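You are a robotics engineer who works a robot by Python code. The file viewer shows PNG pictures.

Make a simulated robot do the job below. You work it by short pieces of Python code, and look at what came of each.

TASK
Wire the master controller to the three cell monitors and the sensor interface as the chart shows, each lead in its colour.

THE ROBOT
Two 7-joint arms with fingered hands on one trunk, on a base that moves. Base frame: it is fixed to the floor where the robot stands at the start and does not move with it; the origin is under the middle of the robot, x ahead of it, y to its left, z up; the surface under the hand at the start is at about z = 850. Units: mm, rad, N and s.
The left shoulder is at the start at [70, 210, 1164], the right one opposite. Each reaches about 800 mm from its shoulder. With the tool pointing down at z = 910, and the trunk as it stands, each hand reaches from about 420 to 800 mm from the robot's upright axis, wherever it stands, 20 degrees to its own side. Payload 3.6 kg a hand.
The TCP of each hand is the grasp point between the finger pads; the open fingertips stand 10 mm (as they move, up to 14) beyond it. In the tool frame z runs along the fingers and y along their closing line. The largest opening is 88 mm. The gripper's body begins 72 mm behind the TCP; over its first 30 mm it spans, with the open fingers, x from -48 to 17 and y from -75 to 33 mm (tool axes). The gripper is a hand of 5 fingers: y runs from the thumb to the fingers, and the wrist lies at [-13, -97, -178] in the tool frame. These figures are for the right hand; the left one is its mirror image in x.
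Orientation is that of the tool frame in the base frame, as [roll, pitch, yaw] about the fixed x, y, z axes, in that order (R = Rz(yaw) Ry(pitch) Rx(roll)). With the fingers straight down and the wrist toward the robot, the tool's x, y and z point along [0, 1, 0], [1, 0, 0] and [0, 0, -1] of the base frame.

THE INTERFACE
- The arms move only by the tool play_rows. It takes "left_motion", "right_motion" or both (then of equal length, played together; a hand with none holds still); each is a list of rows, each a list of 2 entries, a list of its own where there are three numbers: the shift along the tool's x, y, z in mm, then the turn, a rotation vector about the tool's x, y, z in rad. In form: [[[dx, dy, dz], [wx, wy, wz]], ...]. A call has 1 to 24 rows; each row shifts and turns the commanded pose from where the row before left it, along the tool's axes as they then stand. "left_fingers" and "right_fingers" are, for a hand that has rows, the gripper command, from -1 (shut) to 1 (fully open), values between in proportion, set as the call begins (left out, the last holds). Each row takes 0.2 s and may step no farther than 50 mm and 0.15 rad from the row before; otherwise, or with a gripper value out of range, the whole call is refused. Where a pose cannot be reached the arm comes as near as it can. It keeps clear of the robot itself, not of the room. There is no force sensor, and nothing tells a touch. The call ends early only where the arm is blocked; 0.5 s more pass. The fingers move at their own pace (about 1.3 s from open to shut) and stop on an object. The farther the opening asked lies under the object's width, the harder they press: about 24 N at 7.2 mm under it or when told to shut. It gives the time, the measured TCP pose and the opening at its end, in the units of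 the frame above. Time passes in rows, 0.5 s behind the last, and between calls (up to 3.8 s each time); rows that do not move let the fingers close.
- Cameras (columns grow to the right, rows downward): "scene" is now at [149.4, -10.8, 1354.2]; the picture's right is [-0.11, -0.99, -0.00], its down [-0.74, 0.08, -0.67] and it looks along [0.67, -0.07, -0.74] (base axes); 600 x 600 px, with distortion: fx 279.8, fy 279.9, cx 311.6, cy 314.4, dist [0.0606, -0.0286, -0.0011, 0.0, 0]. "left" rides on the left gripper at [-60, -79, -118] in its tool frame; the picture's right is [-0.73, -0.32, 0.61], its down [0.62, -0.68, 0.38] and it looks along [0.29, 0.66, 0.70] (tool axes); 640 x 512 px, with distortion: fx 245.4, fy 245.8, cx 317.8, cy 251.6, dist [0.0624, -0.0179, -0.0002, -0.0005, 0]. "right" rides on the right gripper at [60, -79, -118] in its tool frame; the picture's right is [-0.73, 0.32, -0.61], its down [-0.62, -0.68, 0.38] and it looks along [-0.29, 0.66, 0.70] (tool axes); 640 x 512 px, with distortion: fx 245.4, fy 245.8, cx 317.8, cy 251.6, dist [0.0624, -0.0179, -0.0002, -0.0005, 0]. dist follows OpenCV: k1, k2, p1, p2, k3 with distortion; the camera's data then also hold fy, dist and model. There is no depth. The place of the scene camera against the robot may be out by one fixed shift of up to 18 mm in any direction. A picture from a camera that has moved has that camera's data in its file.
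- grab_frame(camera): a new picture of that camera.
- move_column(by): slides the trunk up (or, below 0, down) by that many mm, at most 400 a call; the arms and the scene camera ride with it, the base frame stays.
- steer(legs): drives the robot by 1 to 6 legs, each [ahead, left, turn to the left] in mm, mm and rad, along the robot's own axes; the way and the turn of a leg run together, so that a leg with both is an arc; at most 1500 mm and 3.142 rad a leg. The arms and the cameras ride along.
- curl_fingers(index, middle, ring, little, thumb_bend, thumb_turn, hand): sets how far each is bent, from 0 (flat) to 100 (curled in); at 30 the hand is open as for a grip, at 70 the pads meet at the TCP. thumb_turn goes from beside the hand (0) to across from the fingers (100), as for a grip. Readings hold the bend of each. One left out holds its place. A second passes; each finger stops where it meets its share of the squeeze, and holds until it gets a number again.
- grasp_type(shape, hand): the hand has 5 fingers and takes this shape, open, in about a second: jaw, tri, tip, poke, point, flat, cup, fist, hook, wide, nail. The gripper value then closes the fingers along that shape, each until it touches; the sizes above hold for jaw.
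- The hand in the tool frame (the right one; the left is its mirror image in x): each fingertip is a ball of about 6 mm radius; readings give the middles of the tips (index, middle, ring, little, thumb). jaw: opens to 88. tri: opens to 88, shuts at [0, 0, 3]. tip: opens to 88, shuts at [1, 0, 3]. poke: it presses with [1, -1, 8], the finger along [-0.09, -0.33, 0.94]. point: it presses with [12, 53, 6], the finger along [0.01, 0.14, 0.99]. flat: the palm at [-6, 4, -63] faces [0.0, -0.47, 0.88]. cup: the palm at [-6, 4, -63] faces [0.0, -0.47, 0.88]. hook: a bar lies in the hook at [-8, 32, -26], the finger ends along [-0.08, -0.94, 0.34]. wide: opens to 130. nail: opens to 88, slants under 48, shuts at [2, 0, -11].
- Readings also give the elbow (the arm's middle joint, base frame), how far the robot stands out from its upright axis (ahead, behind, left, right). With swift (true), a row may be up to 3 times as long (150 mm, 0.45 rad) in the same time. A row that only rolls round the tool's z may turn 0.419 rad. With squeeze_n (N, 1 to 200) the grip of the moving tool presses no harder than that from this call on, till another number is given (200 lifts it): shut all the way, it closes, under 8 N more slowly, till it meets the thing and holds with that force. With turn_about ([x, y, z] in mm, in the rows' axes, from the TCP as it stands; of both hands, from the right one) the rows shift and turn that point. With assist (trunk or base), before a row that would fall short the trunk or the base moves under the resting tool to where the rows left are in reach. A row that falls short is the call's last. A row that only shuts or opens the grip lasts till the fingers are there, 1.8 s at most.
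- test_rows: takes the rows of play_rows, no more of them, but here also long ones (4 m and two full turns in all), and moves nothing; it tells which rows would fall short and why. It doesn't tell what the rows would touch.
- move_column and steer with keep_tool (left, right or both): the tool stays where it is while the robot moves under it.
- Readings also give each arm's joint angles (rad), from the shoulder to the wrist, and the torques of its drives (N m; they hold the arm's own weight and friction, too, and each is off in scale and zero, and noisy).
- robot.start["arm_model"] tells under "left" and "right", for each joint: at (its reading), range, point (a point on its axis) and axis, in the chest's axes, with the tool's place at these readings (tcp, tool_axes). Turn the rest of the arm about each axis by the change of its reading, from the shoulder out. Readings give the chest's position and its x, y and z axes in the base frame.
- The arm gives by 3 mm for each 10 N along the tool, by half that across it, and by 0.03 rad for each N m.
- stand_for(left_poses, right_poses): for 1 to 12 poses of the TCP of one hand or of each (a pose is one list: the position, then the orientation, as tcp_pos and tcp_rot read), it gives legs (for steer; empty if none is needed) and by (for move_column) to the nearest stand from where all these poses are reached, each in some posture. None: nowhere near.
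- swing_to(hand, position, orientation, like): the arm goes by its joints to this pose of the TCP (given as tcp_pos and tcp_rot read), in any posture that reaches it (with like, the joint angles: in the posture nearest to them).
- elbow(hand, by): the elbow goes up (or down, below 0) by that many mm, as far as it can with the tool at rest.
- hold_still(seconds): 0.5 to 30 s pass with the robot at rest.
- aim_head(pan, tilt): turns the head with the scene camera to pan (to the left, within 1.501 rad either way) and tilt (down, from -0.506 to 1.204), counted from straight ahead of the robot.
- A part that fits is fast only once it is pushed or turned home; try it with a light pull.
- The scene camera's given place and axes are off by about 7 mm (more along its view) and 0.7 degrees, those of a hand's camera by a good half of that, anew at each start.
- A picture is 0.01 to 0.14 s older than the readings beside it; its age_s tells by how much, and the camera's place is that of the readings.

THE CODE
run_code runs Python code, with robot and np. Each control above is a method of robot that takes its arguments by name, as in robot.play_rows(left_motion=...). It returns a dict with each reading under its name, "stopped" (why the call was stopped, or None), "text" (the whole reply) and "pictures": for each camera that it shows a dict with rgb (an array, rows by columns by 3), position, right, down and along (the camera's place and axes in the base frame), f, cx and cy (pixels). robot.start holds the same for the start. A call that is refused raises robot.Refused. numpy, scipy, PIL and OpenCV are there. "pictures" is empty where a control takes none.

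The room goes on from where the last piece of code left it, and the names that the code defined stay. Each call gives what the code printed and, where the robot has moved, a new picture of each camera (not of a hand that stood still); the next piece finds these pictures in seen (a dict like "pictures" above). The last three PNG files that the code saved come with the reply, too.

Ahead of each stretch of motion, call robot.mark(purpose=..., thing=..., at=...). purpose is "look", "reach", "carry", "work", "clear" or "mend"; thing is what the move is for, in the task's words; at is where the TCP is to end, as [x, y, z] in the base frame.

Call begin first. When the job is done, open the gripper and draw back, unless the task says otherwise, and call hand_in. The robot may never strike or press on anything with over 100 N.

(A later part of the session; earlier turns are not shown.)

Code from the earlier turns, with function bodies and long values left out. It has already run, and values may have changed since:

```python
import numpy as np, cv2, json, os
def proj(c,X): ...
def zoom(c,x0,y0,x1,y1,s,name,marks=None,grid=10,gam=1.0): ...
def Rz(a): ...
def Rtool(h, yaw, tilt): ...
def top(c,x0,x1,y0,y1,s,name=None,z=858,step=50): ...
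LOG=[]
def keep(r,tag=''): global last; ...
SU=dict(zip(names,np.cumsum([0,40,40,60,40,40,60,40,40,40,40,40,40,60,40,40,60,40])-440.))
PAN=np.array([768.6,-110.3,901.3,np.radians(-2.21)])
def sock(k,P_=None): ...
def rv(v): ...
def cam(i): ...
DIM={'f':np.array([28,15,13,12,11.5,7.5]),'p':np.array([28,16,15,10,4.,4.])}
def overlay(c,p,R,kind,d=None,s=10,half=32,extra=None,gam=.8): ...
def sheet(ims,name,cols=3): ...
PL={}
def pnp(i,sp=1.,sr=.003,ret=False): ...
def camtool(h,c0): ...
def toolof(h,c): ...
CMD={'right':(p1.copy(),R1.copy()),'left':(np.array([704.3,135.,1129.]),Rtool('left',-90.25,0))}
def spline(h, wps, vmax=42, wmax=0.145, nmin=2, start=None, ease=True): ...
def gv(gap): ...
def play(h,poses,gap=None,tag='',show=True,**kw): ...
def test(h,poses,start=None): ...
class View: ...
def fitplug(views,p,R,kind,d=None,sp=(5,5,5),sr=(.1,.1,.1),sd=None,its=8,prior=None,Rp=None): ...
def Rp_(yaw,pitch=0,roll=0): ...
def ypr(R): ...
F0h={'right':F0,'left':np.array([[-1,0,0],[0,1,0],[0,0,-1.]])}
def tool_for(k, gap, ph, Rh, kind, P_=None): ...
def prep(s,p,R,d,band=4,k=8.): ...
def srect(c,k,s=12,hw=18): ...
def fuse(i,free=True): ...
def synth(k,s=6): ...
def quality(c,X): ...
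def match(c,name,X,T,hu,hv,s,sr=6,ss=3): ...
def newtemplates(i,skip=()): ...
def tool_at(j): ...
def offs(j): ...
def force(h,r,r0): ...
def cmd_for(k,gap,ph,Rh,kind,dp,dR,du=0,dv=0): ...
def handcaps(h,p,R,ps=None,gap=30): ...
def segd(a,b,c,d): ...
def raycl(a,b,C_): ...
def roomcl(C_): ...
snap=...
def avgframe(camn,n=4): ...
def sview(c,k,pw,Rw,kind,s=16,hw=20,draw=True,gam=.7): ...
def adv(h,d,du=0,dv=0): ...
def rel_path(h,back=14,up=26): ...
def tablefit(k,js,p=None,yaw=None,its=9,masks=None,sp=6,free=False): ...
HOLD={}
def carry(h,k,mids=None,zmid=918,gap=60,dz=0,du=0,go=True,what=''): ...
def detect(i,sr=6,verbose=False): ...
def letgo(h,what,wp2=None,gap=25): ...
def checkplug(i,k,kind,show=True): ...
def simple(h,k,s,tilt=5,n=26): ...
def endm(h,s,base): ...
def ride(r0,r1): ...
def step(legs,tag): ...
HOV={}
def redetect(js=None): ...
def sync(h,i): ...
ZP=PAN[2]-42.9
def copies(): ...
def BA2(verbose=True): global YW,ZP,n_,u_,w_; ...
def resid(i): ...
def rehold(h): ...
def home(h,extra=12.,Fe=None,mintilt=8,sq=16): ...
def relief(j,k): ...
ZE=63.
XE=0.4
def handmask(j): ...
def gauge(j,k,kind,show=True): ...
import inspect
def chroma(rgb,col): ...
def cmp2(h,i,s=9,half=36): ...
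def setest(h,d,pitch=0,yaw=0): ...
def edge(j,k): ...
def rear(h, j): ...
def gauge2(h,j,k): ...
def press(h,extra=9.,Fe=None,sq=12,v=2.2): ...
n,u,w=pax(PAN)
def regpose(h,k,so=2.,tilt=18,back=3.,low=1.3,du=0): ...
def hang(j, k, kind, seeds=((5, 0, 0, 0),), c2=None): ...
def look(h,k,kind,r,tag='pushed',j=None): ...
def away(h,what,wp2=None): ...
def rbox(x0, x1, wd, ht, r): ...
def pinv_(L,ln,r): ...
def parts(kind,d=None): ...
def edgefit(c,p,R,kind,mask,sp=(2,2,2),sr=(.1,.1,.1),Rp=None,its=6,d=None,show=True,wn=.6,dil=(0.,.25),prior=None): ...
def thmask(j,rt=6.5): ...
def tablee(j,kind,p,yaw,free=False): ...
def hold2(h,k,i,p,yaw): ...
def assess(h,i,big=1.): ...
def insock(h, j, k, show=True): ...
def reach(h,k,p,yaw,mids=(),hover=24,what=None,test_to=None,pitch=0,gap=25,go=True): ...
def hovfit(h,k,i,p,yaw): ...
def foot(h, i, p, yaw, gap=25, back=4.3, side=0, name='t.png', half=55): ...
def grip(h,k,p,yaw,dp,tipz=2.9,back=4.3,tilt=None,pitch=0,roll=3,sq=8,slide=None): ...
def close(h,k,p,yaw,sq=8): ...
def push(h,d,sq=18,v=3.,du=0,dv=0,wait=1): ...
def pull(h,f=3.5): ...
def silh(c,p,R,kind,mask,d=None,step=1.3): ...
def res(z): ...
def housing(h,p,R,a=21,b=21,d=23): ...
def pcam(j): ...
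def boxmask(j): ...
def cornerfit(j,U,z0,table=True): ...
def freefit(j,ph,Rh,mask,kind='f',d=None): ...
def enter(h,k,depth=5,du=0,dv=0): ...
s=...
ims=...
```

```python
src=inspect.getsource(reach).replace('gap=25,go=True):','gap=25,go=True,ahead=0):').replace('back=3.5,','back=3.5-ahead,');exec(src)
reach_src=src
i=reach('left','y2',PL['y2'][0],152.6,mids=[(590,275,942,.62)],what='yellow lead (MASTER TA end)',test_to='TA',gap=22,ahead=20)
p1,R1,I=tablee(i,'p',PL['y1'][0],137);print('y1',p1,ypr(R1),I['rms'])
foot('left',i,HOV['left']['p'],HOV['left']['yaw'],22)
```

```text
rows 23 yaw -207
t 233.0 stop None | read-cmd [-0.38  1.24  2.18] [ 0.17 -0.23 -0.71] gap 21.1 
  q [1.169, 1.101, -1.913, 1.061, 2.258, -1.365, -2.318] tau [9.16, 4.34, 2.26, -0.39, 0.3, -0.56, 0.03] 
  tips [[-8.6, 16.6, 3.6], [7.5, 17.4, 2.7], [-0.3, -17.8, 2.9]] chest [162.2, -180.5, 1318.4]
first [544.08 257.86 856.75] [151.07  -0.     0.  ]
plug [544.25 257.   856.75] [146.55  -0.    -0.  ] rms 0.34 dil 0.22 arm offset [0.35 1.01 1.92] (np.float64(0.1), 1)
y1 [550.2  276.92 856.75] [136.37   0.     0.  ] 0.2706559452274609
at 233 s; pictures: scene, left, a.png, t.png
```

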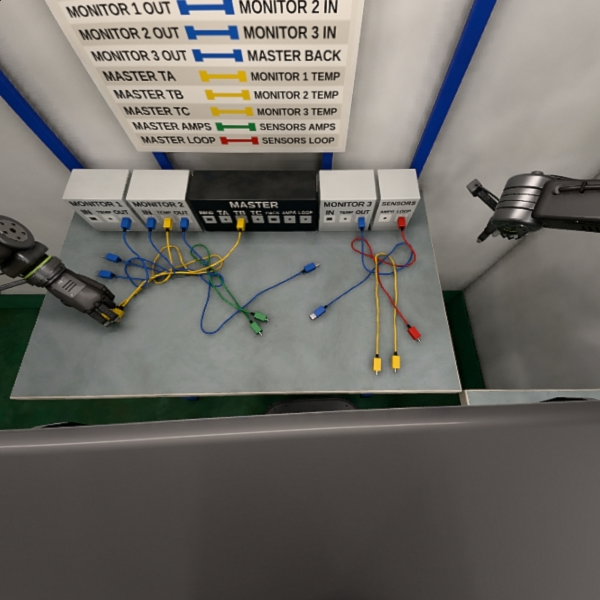

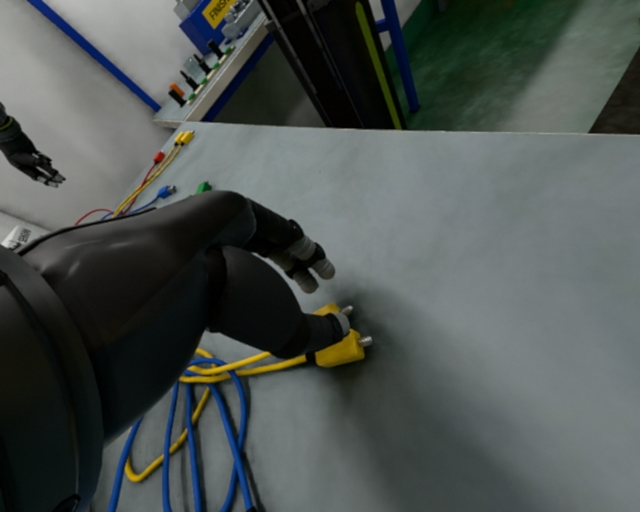

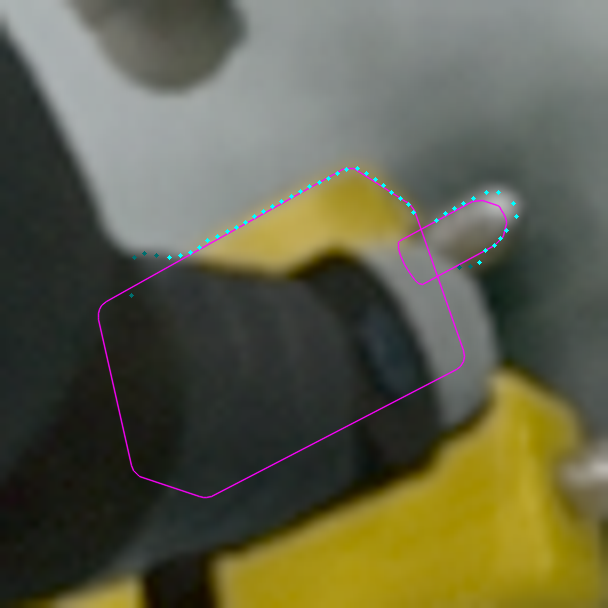

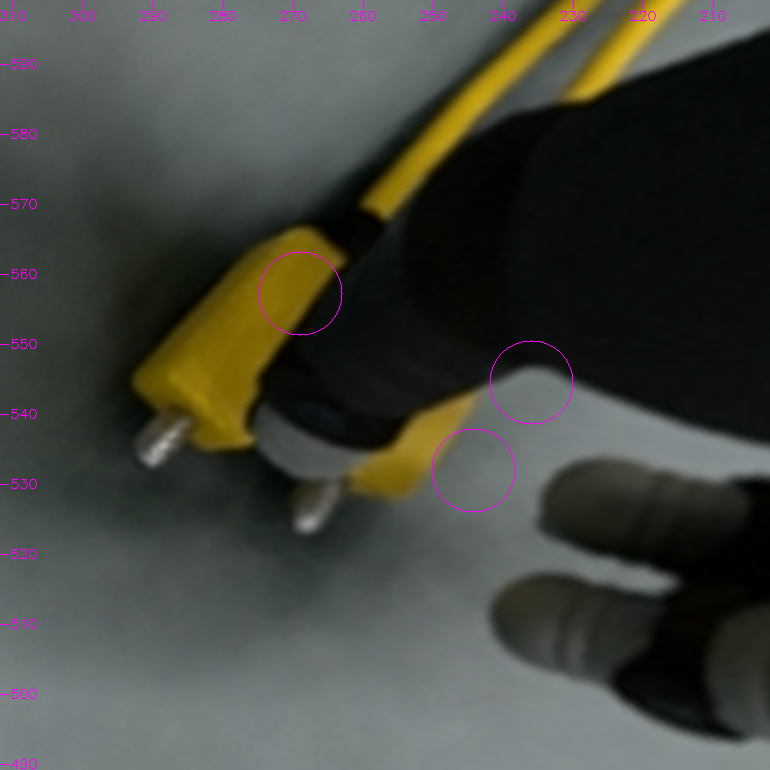

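```python
def hm2(j): return (thmask(j)*(handmask(j)>0)).astype(np.uint8)
def othermask(j,p,R,base=None):
    c=pcam(j);m=np.ones(c['rgb'].shape[:2],np.uint8) if base is None else base.copy();q=proj(c,parts('p')[0]@R.T+p);cv2.fillConvexPoly(m,cv2.convexHull(np.round(q*4).astype(np.int32)),0,8,2);return m
ims=[]
for js in ((s,127,i),(115,122,111,i)):
    V=[View(pcam(j),LOG[j]['cam'],PL['y2'][0],PL['y2'][1],'p',DIM['p'],pad=9,mask=othermask(j,p1,R1,hm2(j) if j==i else None)) for j in js]
    p,R,_,sd=fitplug(V,PL['y2'][0],PL['y2'][1],'p',sp=(4,4,3),sr=(.3,.3,.2),its=12,Rp=np.eye(3));print(p,ypr(R),[round(v.err,1) for v in V])
    ims+=[overlay(v.c,p,R,'p',s=6,half=36,gam=.7) for v in V]+([ims[0]*0] if False else [])
sheet(ims,'a.png',4)
```

```text
[543.98 257.57 857.99] [152.09  -5.54  -0.31] [6.3, 6.3, 5.1]
[542.99 257.16 857.83] [150.71  -5.39  -0.94] [7.6, 7.3, 16.3, 4.8]
at 233 s; pictures: a.png
```

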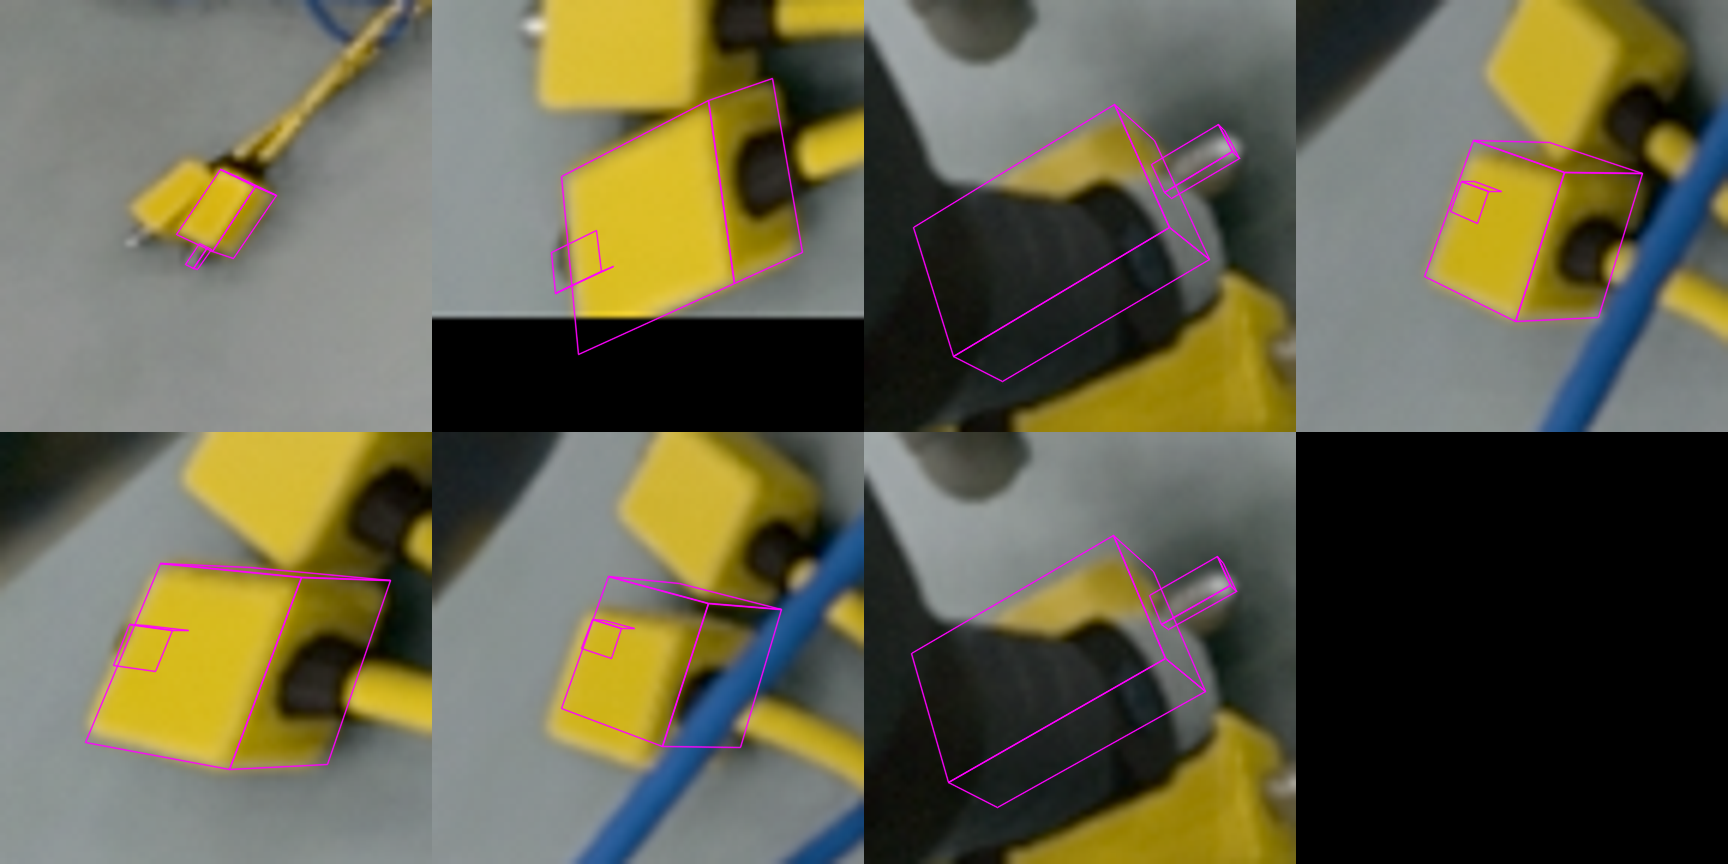

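```python
P2=np.array([543.9,257.5,857.9]);yw=-208;R=Rtool('left',yw,4.5)@rv([-np.radians(2),0,0]);f=Rp_(yw)[:,0];Y=Rtool('left',yw,0)[:,1];dp=np.array([.4,.4,1.7])
T_=lambda x,y,dz=0:(P2+f*x+Y*(y+23.3)+[0,0,.3+dz]-2.6*R[:,2]-dp,R)
ps=spline('left',[T_(26,-13,10),T_(26,-13)],vmax=10,nmin=3)
for q_,nr in(((22.5,-28.5),3),((22,-19.5),2),((15,-15.5),2),((3,-28.5),4),((-4.8,-24.8),2)):
    a,b=ps[-1][0],T_(*q_)[0];ps+=[(a+(b-a)*(k+1)/nr,R) for k in range(nr)]
rr=test('left',ps)
if 'every row is in reach' in rr['text']:
    robot.mark(purpose='reach',thing='yellow lead (MASTER TA end), easing its twin aside',at=[round(float(v)) for v in ps[-1][0]])
    ra=last;r=play('left',ps,gap=34,tag='down y2');print(force('left',r,ra))
    j=snap('left','down y2',free=False);zoom(LOG[j]['c'],260,220,440,400,5,'a.png',gam=.6)
```

```text
every row is in reach
left fingertips at the last pose, as now bent (base frame): [[534.0, 246.0, 858.0], [548.0, 238.0, 857.0], [575.0, 251.0, 905.0], [584.0, 248.0, 910.0], [558.0, 272.0, 857.0]]
t 237.1 stop None | read-cmd [-0.26  2.34  1.31] [ 0.51 -0.18 -0.52] gap 34.1 
  q [1.093, 0.962, -1.902, 0.836, 2.356, -1.391, -2.443] tau [9.67, 4.26, 2.09, -0.76, 0.45, -0.31, 0.0] 
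  tips [[-8.9, 23.4, 3.7], [8.3, 23.2, 2.4], [0.5, -24.5, 2.0]] chest [160.4, -181.1, 1319.0]
[ 1.27 -0.   -0.26]
at 237 s; pictures: scene, left, a.png
```

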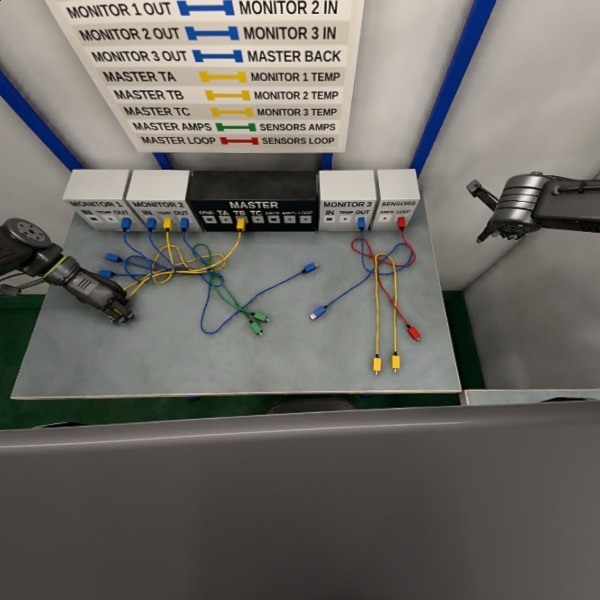

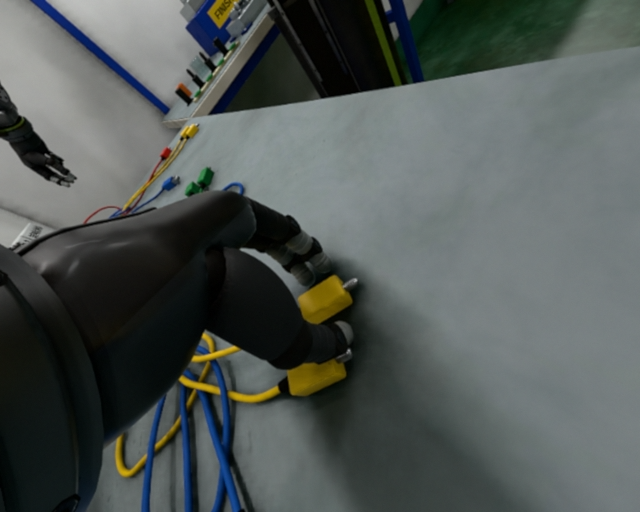

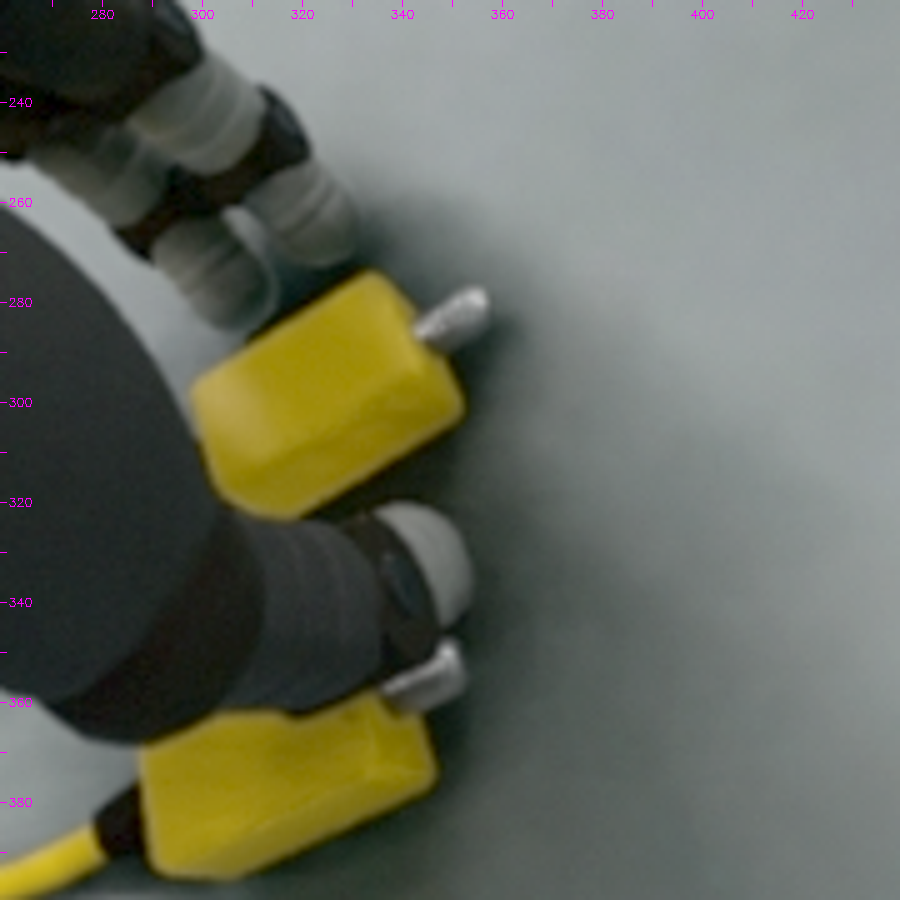

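```python
def restfit(j,kind,p,R,mask=None,sr=(.05,.08,.2)):
    # plug resting on the table with free pitch: lowest point kept on the table
    c=pcam(j);mask=thmask(j) if mask is None else mask;p=np.array(p,float)
    for it in range(3):
        p[2]+=850.75-min((V_@R.T+p)[:,2].min() for V_ in parts(kind));R0=Rp_(ypr(R)[0],ypr(R)[1] if it else ypr(R)[1],0)
        p,R,I=edgefit(c,p,R0,kind,mask,sp=(4,4,.2),sr=sr,dil=(.3,.15),its=7)
    pt,Rt=tool_at(j);h=LOG[j]['cam'];T=np.array(LOG[j]['r'][h+'_fingertips'])[[0,1,4]]@Rt.T+pt
    print(p,ypr(R),'rms %.2f'%I['rms'],'in hand',Rt.T@(p-pt),ypr(F0h[h].T@Rt.T@R),'tips',np.round((T-p)@R,1).tolist());return p,R,I
pw,Rw,V=tablefit('y2',(j,),p=P2,yaw=152,masks=[thmask(j)],sp=4,free=True);print(pw,ypr(Rw))
p,R,I=restfit(j,'p',pw,Rp_(ypr(Rw)[0],-4));sheet([I['im'],overlay(V[0].c,pw,Rw,'p',s=8,half=38,gam=.6)],'a.png')
```

```text
[548.05 259.55 858.19] [155.87  -8.16  -0.67]
[549.35 258.99 857.37] [149.02  -2.25  -0.64] rms 0.42 in hand [ 0.35 -0.25  3.08] [-2.73 -6.7  -2.43] tips [[8.1, 24.0, 1.3], [-9.1, 23.0, 0.6], [0.9, -24.3, 0.2]]
at 237 s; pictures: a.png
```

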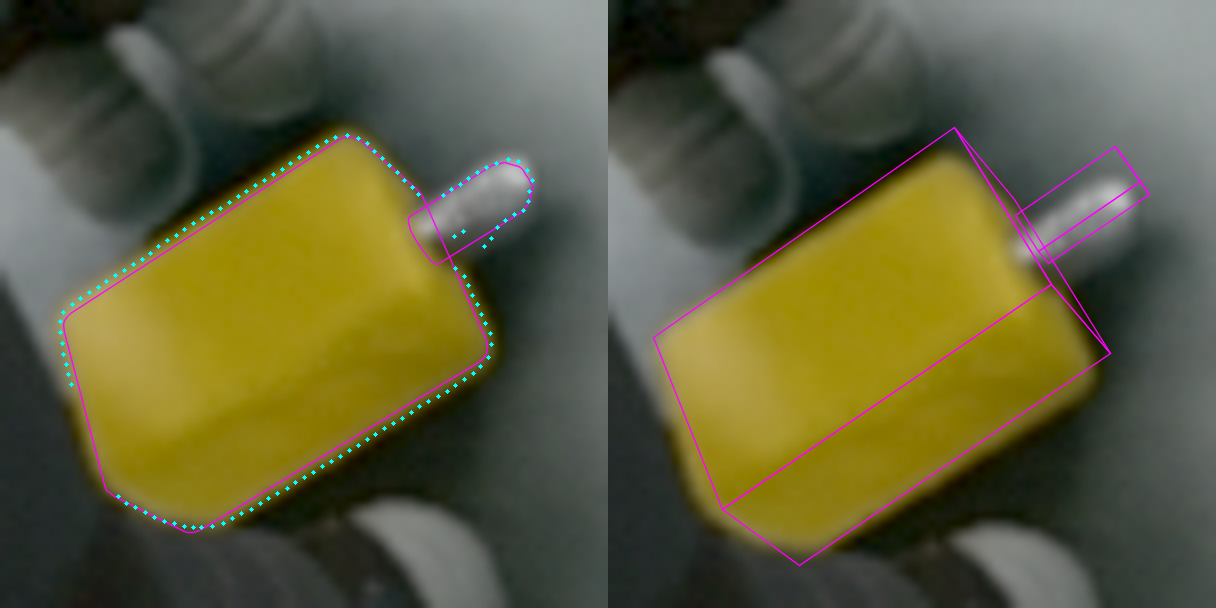

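```python
R=Rtool('left',-209,6)@rv([-np.radians(2.5),0,0]);cp=CMD['left'][0]
r=play('left',spline('left',[(cp-f*5.3+Y*.8-[0,0,.3],R)],vmax=3,nmin=2),gap=24,tag='trim y2',show=False)
i=close('left','y2',p,149)
p_,R_,I=restfit(i,'p',p,Rp_(148,-2))
```

```text
t 239.4 stop None | read-cmd [1.03 0.24 1.81] [ 0.1  -0.3  -0.76] gap 15.1 
  q [1.169, 0.892, -2.105, 0.77, 2.498, -1.401, -2.499] tau [10.49, 4.19, 1.72, -1.8, 0.3, -0.44, 0.09] 
  tips [[-7.2, 11.6, 3.0], [7.2, 13.0, 3.2], [-0.1, -14.2, 2.8]] chest [160.5, -180.6, 1319.8]
  F [-0.19  0.69 -0.27]
closed: tool-cmd [1.33 1.59 1.95] in hand [-4.04  0.38  4.44] [-9.27 -5.34 -3.19] rms 0.45 dil 0.54 tips in plug [[1.2, 11.5, 2.2], [-13.2, 10.6, 0.6], [-1.7, -15.1, 0.7]]
[550.22 257.68 858.42] [146.31  -7.31  -1.41] rms 0.36 in hand [-4.83 -0.8   2.79] [ -4.52 -12.9   -4.17] tips [[1.4, 12.5, 1.0], [-12.7, 13.0, -2.4], [-3.6, -13.6, -1.8]]
at 239 s; pictures: scene, left, a.png
```

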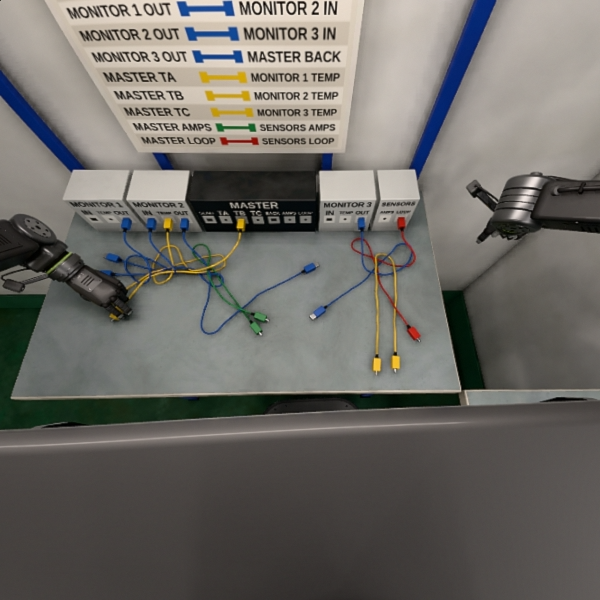

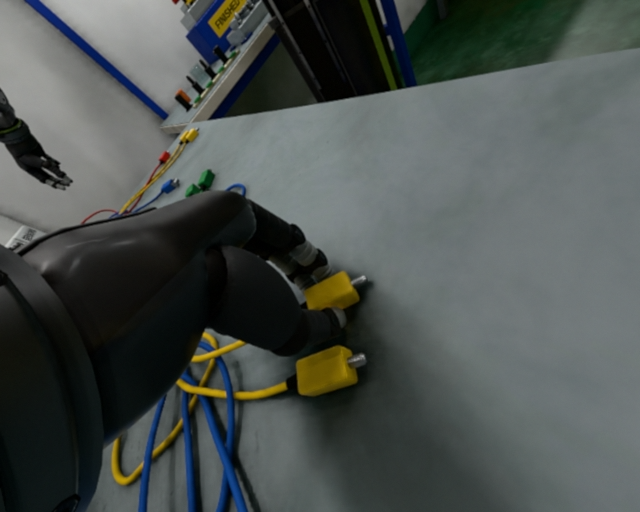

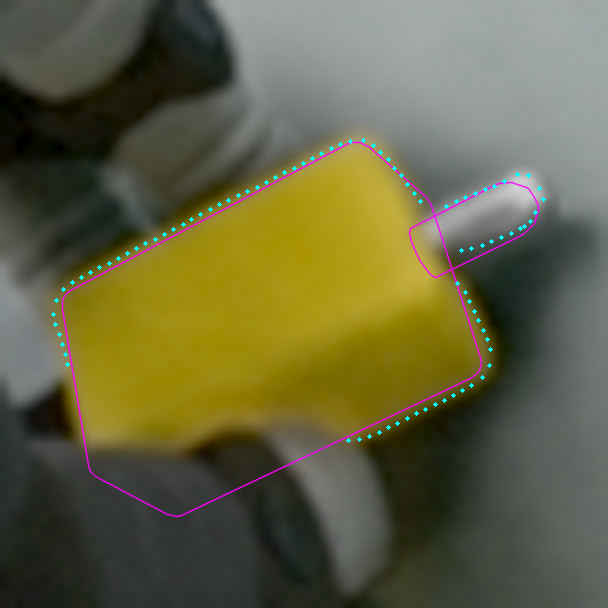

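```python
ph=np.array([-4.7,-.75,3.0]);Rh=F0h['left']@Rp_(-5.4,-11.6,-3.8)
HOLD['left'].update(table=(ph,Rh),free=(ph,Rh))
i=carry('left','TA',mids=[(543,215,915,.22),(552,135,930,.5),(604,50,926,.8)],what='yellow lead to MASTER TA',gap=52)
if i is not None:
    a=assess('left',i);p,R,I=edgefit(camtool('left',LOG[i]['c']),ph,Rh,'p',thmask(i),sp=(2,.4,1.5),sr=(.1,.15,.15),its=9,dil=(.3,.1));print('free',p,ypr(F0h['left'].T@R),I['rms'])
    s=snap('scene','so TA');top(pcam(s),480,780,-100,380,2.8,'t.png')
```

```text
rows 26
t 246.3 stop None | read-cmd [-2.28 -0.63  0.55] [ 0.14  0.03 -0.57] gap 14.0 
  q [1.485, 0.25, -2.334, 1.374, 1.232, -1.412, 3.011] tau [14.05, -0.28, 2.67, -0.72, -0.1, -0.36, 0.12] 
  tips [[-7.2, 8.8, 2.6], [8.3, 12.2, 3.2], [-1.0, -13.0, 2.2]] chest [160.9, -181.8, 1320.3]
in hand [-4.76 -1.17  3.69] [ -6.31 -12.2   -4.4 ] tip change [ 0.03 -0.77  0.92] rms 0.57 dil 0.35 tips [[1.1, 10.0, 2.1], [-14.2, 12.0, -1.7], [-2.7, -12.2, 0.0]] 
 arm offset [-2.48  0.05  0.23] [ 0.22  0.1  -0.63] (np.float64(0.16), 10)
free [-4.65 -0.96  3.96] [ -7.7  -10.75  -5.94] 0.5549250759580299
at 246 s; pictures: scene, left, a.png, t.png
```

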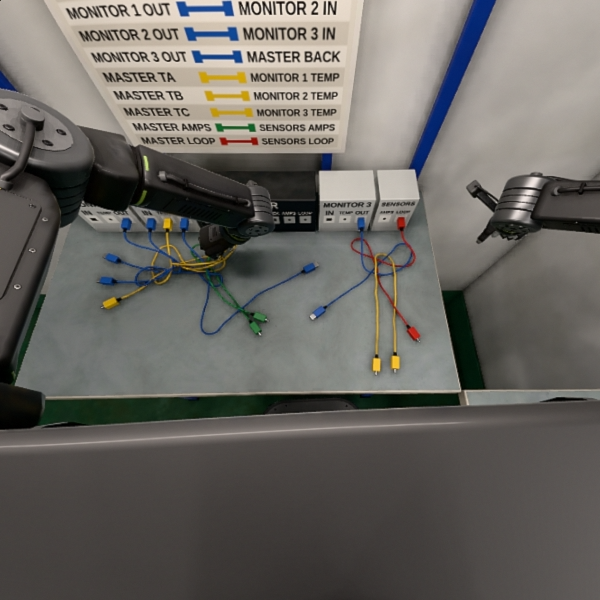

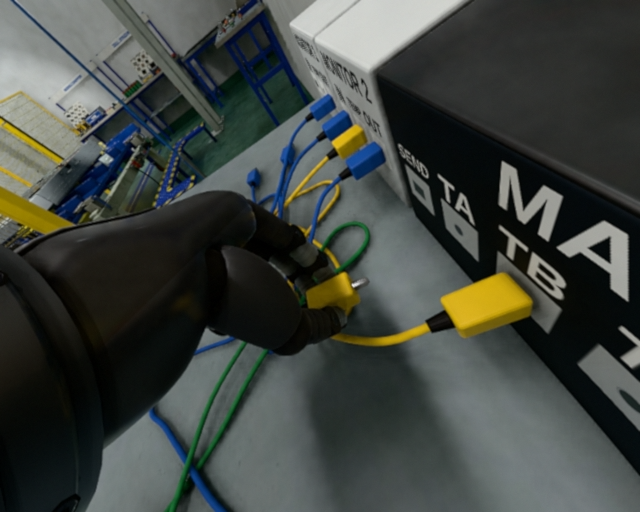

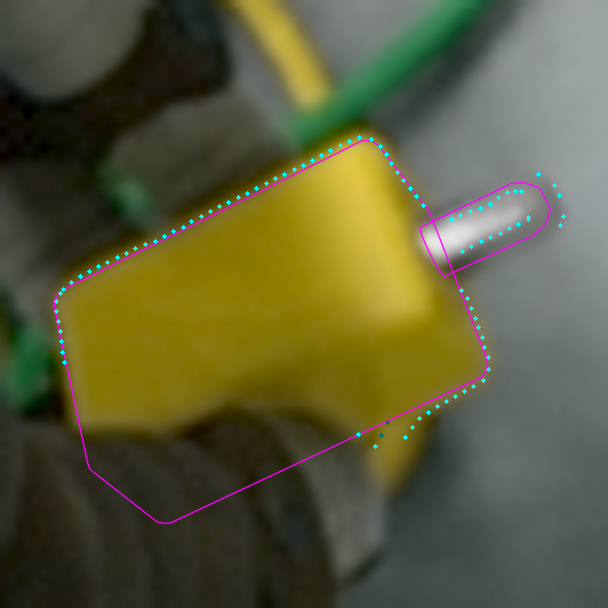

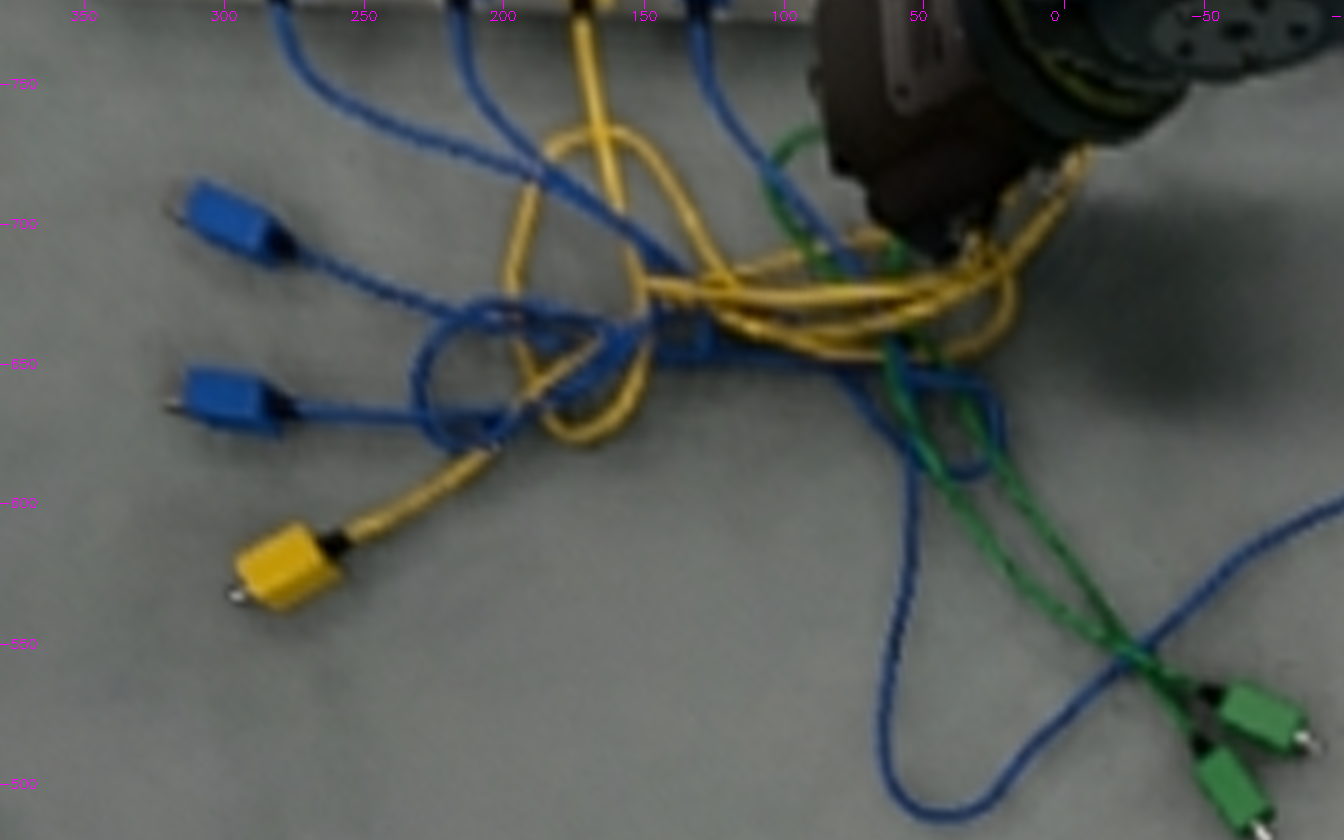

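```python
a=checkplug(i,'TB','p')
HOLD['left']['est']=(np.array([-4.7,-1.1,3.7]),F0h['left']@Rp_(-6.6,-11.7,-4.4))
F=enter('left','TA',depth=5)
```

```text
TB stands out 0.72 mm side [-0.72  1.06 -0.65] ypr [-2.86  2.88  0.99] err 5.5 sd 0.04
mouth offset [ 0.51 -0.14  1.03] was [-2.48  0.05  0.23] trim [ 0.    0.04 -0.28]
t 249.7 stop None | read-cmd [-2.33 -2.04  0.38] [ 0.14 -0.01 -0.91] gap 11.5 
  q [1.403, 0.147, -2.269, 1.005, 1.272, -1.391, 2.789] tau [16.24, -0.48, 2.84, -1.77, -0.59, 0.11, 0.08] 
  tips [[-6.8, 7.9, 2.7], [6.5, 10.9, 2.9], [-1.2, -9.7, 1.6]] chest [160.5, -181.9, 1320.3]
F [ 2.49 -0.62 -0.68]
tcp-panel 24.1 edge -1.0 | stands out 9.7 (sd 0.4) moved in pinch [-5.   0.8  0.7] turn [-1.2 -1.2  0.1] | u,w 0.3 0.8 rms 0.31 n 28
at 250 s; pictures: scene, left, a.png
```

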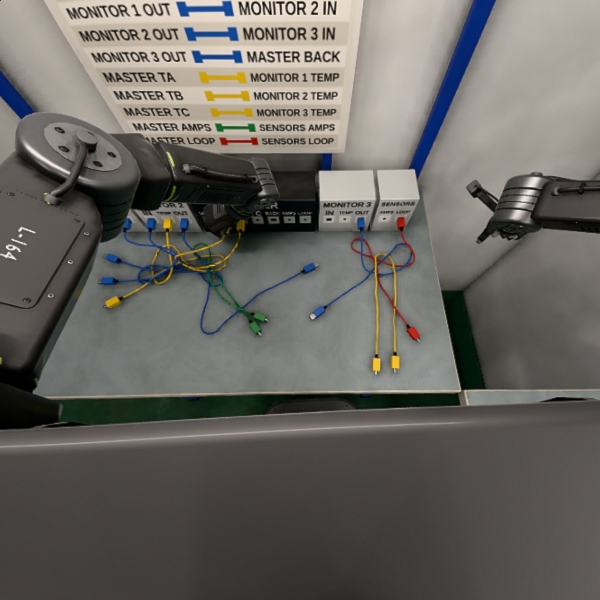

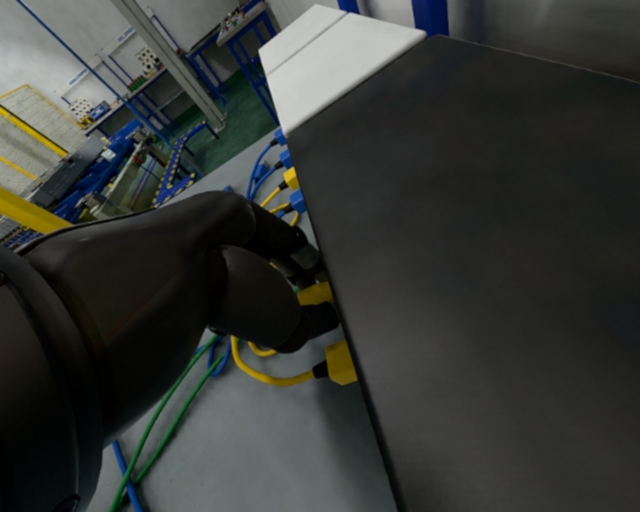

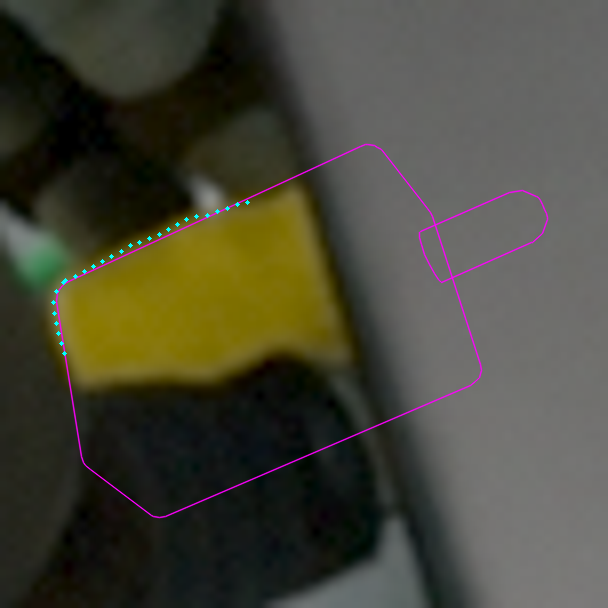

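```python
def boxcut(j,c2,k,m=None):
    h=LOG[j]['cam'];m=hm2(j) if m is None else m
    q=proj(c2,[PAN[:3]+u*(SU[k]+a)+w*ZE+n*b for b,aa in((-1.2,np.linspace(-70,70,15)),(30,np.linspace(70,-70,15))) for a in aa]);cv2.fillPoly(m,[np.round(q).astype(np.int32)],0);return m
jso=HOLD['left']['iso'];je=len(LOG)-1;jm=je-1
pT,RT,I=edgefit(pcam(jso),sock('TB')-n*14.8-u*1.,Rz(PAN[3])@Rp_(-2.8,1),'p',hm2(jso),sp=(1,1,.2),sr=(.05,.02,.05),wn=0,dil=(.3,.3));print((pT-sock('TB'))@np.array([n,u,w]).T,ypr(Rz(PAN[3]).T@RT),I['rms'],I['dil']);ims=[I['im']]
for j in (jm,je):
    c2,d=edge(j,'TA');p,R,I=edgefit(c2,pT,RT,'p',boxcut(j,c2,'TB'),sp=(3,3,1e-3),sr=(1e-3,)*3,wn=0,dil=(.4,.1),its=8);ims.append(I['im'])
    c3=dict(c2);c3['position']=c2['position']-(p-pT);pt,Rt=toolof('left',c3);ph,Rh=HOLD['left']['est']
    print(LOG[j]['tag'],'edge',d,'TB seen off by',(p-pT)@np.array([n,u,w]).T,I['rms'],'| tool-cmd',pt-LOG[j]['cmd']['left'][0],'| tip n,u,w',(pt+Rt@(ph+Rh[:,0]*23)-sock('TA'))@np.array([n,u,w]).T)
sheet(ims,'a.png')
```

```text
[-14.74  -0.78  -0.12] [-3.26  2.04 -6.13] 0.365490508299549 -0.030679017016359618
mouth TA edge -2.1000000000000174 TB seen off by [-3.72 -1.28 -0.  ] 0.14932403177084244 | tool-cmd [ 2.08 -1.48  1.03] | tip n,u,w [-0.88  1.45  0.9 ]
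entered TA edge -1.0000000000000213 TB seen off by [ 0.33 -1.21 -0.  ] 0.06796725550923591 | tool-cmd [-3.6  -2.28  0.62] | tip n,u,w [3.98 2.44 0.18]
at 250 s; pictures: a.png
```

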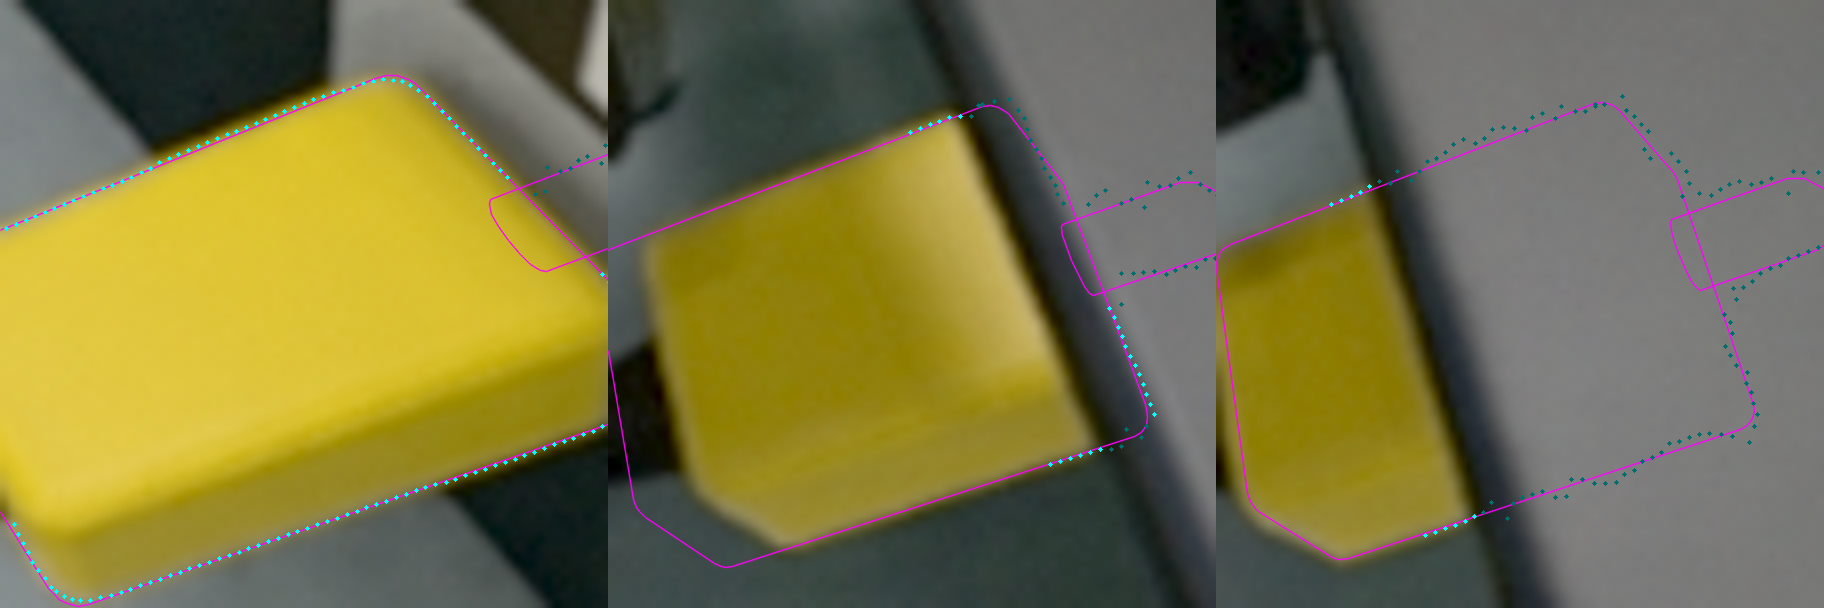

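```python
robot.mark(purpose='mend',thing='yellow plug for MASTER TA',at=[round(float(v)) for v in adv('left',-26)[0]])
r=play('left',spline('left',[adv('left',-26,-1.8,0)],vmax=8,nmin=3),tag='back TA')
i=snap('left','back TA');ct=camtool('left',LOG[i]['c']);ph,Rh=HOLD['left']['est'];T=np.array(last['left_fingertips']);ims=[]
for sl in (5,7):
    p,R,I=edgefit(ct,ph-Rh[:,0]*sl+[0,.7,0],Rh,'p',hm2(i),sp=(2,.5,1.5),sr=(.1,.06,.06),its=9,dil=(.35,.1));print(p,ypr(F0h['left'].T@R),'rms %.2f'%I['rms'],np.round((T[[0,1,4]]-p)@R,1).tolist());ims.append(I['im'])
sheet(ims,'a.png');print(offs(i)[0],pnp(i,.5,.0012)[1:])
```

```text
t 251.6 stop None | read-cmd [-0.92 -1.22  0.08] [ 0.14 -0.12 -0.91] gap 9.6 
  q [1.449, 0.199, -2.307, 1.183, 1.264, -1.398, 2.904] tau [15.16, 0.82, 2.69, -1.11, -0.18, -0.42, 0.05] 
  tips [[-7.2, 7.1, 3.5], [8.3, 10.6, 2.5], [-0.2, -10.7, 1.6]] chest [162.4, -182.1, 1319.6]
[ 1.66 -0.38  5.13] [ -5.84 -12.57  -5.68] rms 0.41 [[7.5, 8.0, 4.2], [-8.1, 10.1, 1.9], [2.1, -10.4, 3.1]]
[ 1.75 -0.18  5.27] [ -5.96 -12.81  -5.41] rms 0.41 [[7.5, 7.8, 4.3], [-8.1, 9.9, 1.9], [2.1, -10.6, 3.3]]
Traceback (most recent call last):
  File "code163", line 7, in <module>
    sheet(ims,'a.png');print(offs(i)[0],pnp(i,.5,.0012)[1:])
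                                        ~~~^^^^^^^^^^^^
  File "code26", line 8, in pnp
    o=least_squares(f,np.zeros(6),x_scale=[1,1,1,.003,.003,.003],loss='soft_l1')
  File "code26", line 7, in f
    Rn=rv(z[3:]);return np.r_[((pj(t+Rn@(pos-t)+z[:3],Rn@R,e['c'],X)-U)/s0).ravel(),z[:3]/sp,z[3:]/sr]
                                ~~^^^^^^^^^^^^^^^^^^^^^^^^^^^^^^^^^^
  File "code20", line 4, in pj
    q=(X-pos)@R;x=q[:,0]/q[:,2];y=q[:,1]/q[:,2];D=c['dist'];r2=x*x+y*y;f=1+D[0]*r2+D[1]*r2*r2
       ~^~~~
ValueError: operands could not be broadcast together with shapes (0,) (3,)
at 252 s; pictures: scene, left, a.png
```

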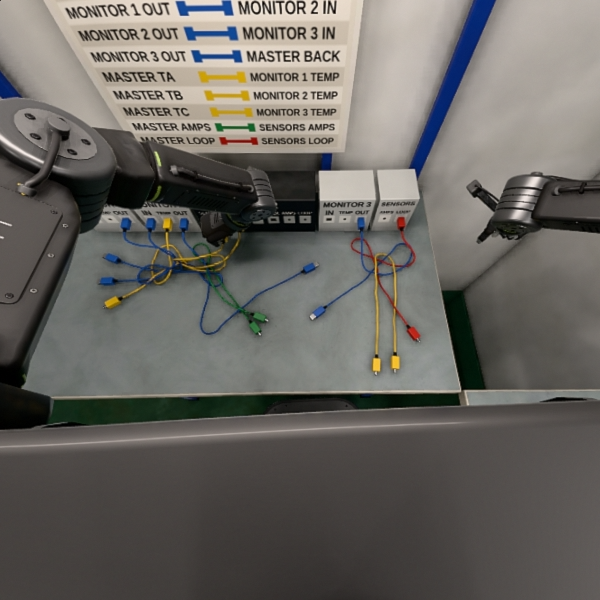

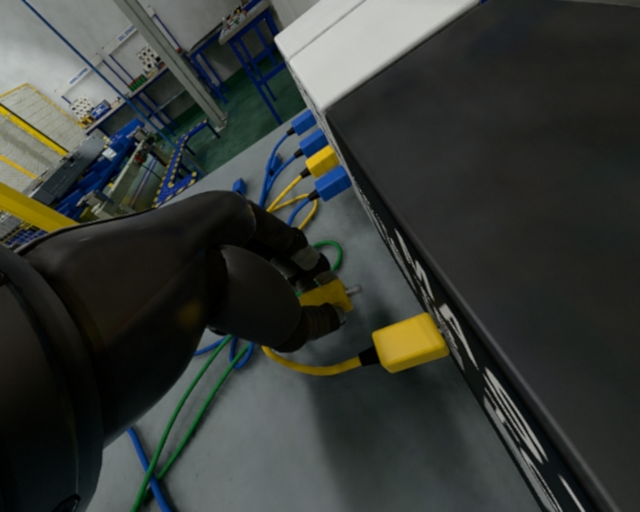

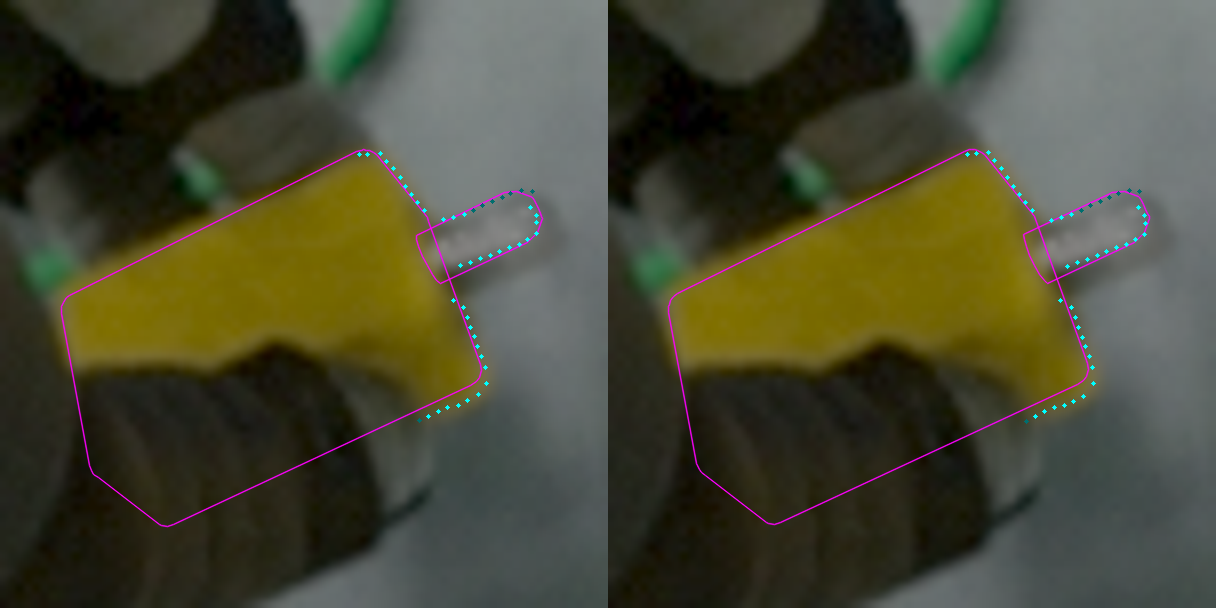

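```python
ims=[];m=thmask(i,8.5)
for y0,yw0 in ((-.7,-8),(-.7,-11)):
    p,R,I=edgefit(ct,np.array([1.6,y0,4.5]),F0h['left']@Rp_(yw0,-11.7,-4.4),'p',m,sp=(2,.35,1.5),sr=(.08,.04,.1),its=9,dil=(.4,.1),wn=.3);print(p,ypr(F0h['left'].T@R),'tip',p+R[:,0]*23,'rms %.2f'%I['rms'],np.round((T[[0,1,4]]-p)@R,1).tolist());ims.append(I['im'])
def boxcut(j,c2,m=None,off=1.2):
    # mask out everything beyond the boxes' top front edge
    H_,W_=c2['rgb'].shape[:2];us=np.linspace(-700,500,600);E=PAN[:3]+np.outer(us,u)+w*ZE+n*(XE-off);ok=((E-c2['position'])@c2['along']>12)&(np.abs((E-c2['position'])@c2['down'])<1.25*(E-c2['position'])@c2['along'])&(np.abs((E-c2['position'])@c2['right'])<1.5*(E-c2['position'])@c2['along'])
    q=proj(c2,E[ok]);sx=640 if LOG[j]['cam']=='left' else 0;m=np.ones((H_,W_),np.uint8) if m is None else m.copy()
    cv2.fillPoly(m,[np.round(np.r_[q,[[sx,q[-1,1]],[sx,q[0,1]]]]).astype(np.int32)],0);return m
def ruler(j,k,P,R,kind,show=False):
    # camera of picture j, shifted so that the seated plug in socket k is seen at its known pose
    c2=cam(j);p,R_,I=edgefit(c2,P,R,kind,boxcut(j,c2,thmask(j),2.),sp=(3,3,1e-3),sr=(1e-3,)*3,wn=0,dil=(.35,.1),its=9);c3=dict(c2);c3['position']=c2['position']-(p-P)
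    print(LOG[j]['tag'],k,'seen off by',(p-P)@np.array([n,u,w]).T,'rms %.2f n %d'%(I['rms'],I['n']),'tool-cmd',toolof(LOG[j]['cam'],c3)[0]-LOG[j]['cmd'][LOG[j]['cam']][0]);return c3,I['im']
pT,RT,I=edgefit(pcam(jso),sock('TB')-n*14.8-u*1.,Rz(PAN[3])@Rp_(-2.8,1),'p',hm2(jso),sp=(1,1,.2),sr=(.05,.02,.05),wn=0,dil=(.35,.1));print((pT-sock('TB'))@np.array([n,u,w]).T,ypr(Rz(PAN[3]).T@RT))
for j in (jso,jm,je,i): c3,a=ruler(j,'TB',pT,RT,'p');ims.append(a)
sheet(ims,'a.png')
```

```text
[ 1.48 -0.78  4.66] [-10.09 -12.42  -4.34] tip [-20.63  -4.72   9.61] rms 0.21 [[6.8, 9.1, 3.4], [-9.0, 10.0, 1.0], [2.7, -9.7, 3.0]]
[ 1.49 -0.78  4.67] [-10.16 -12.37  -4.03] tip [-20.62  -4.74   9.59] rms 0.22 [[6.7, 9.1, 3.3], [-9.0, 10.0, 1.0], [2.7, -9.7, 3.1]]
[-14.8   -0.78  -0.19] [-3.16  1.95 -3.76]
so TA TB seen off by [ 1.82 -0.13 -0.  ] rms 0.43 n 195 tool-cmd [-2.54 -0.07  0.2 ]
mouth TA TB seen off by [ 2.33 -1.09 -0.  ] rms 0.23 n 55 tool-cmd [-1.86 -1.13  1.03]
entered TA TB seen off by [ 1.02 -1.27 -0.  ] rms 0.29 n 32 tool-cmd [-3.3  -2.34  0.62]
back TA TB seen off by [ 1.24 -0.78 -0.  ] rms 0.30 n 147 tool-cmd [-1.89 -1.19 -0.2 ]
at 252 s; pictures: a.png
```

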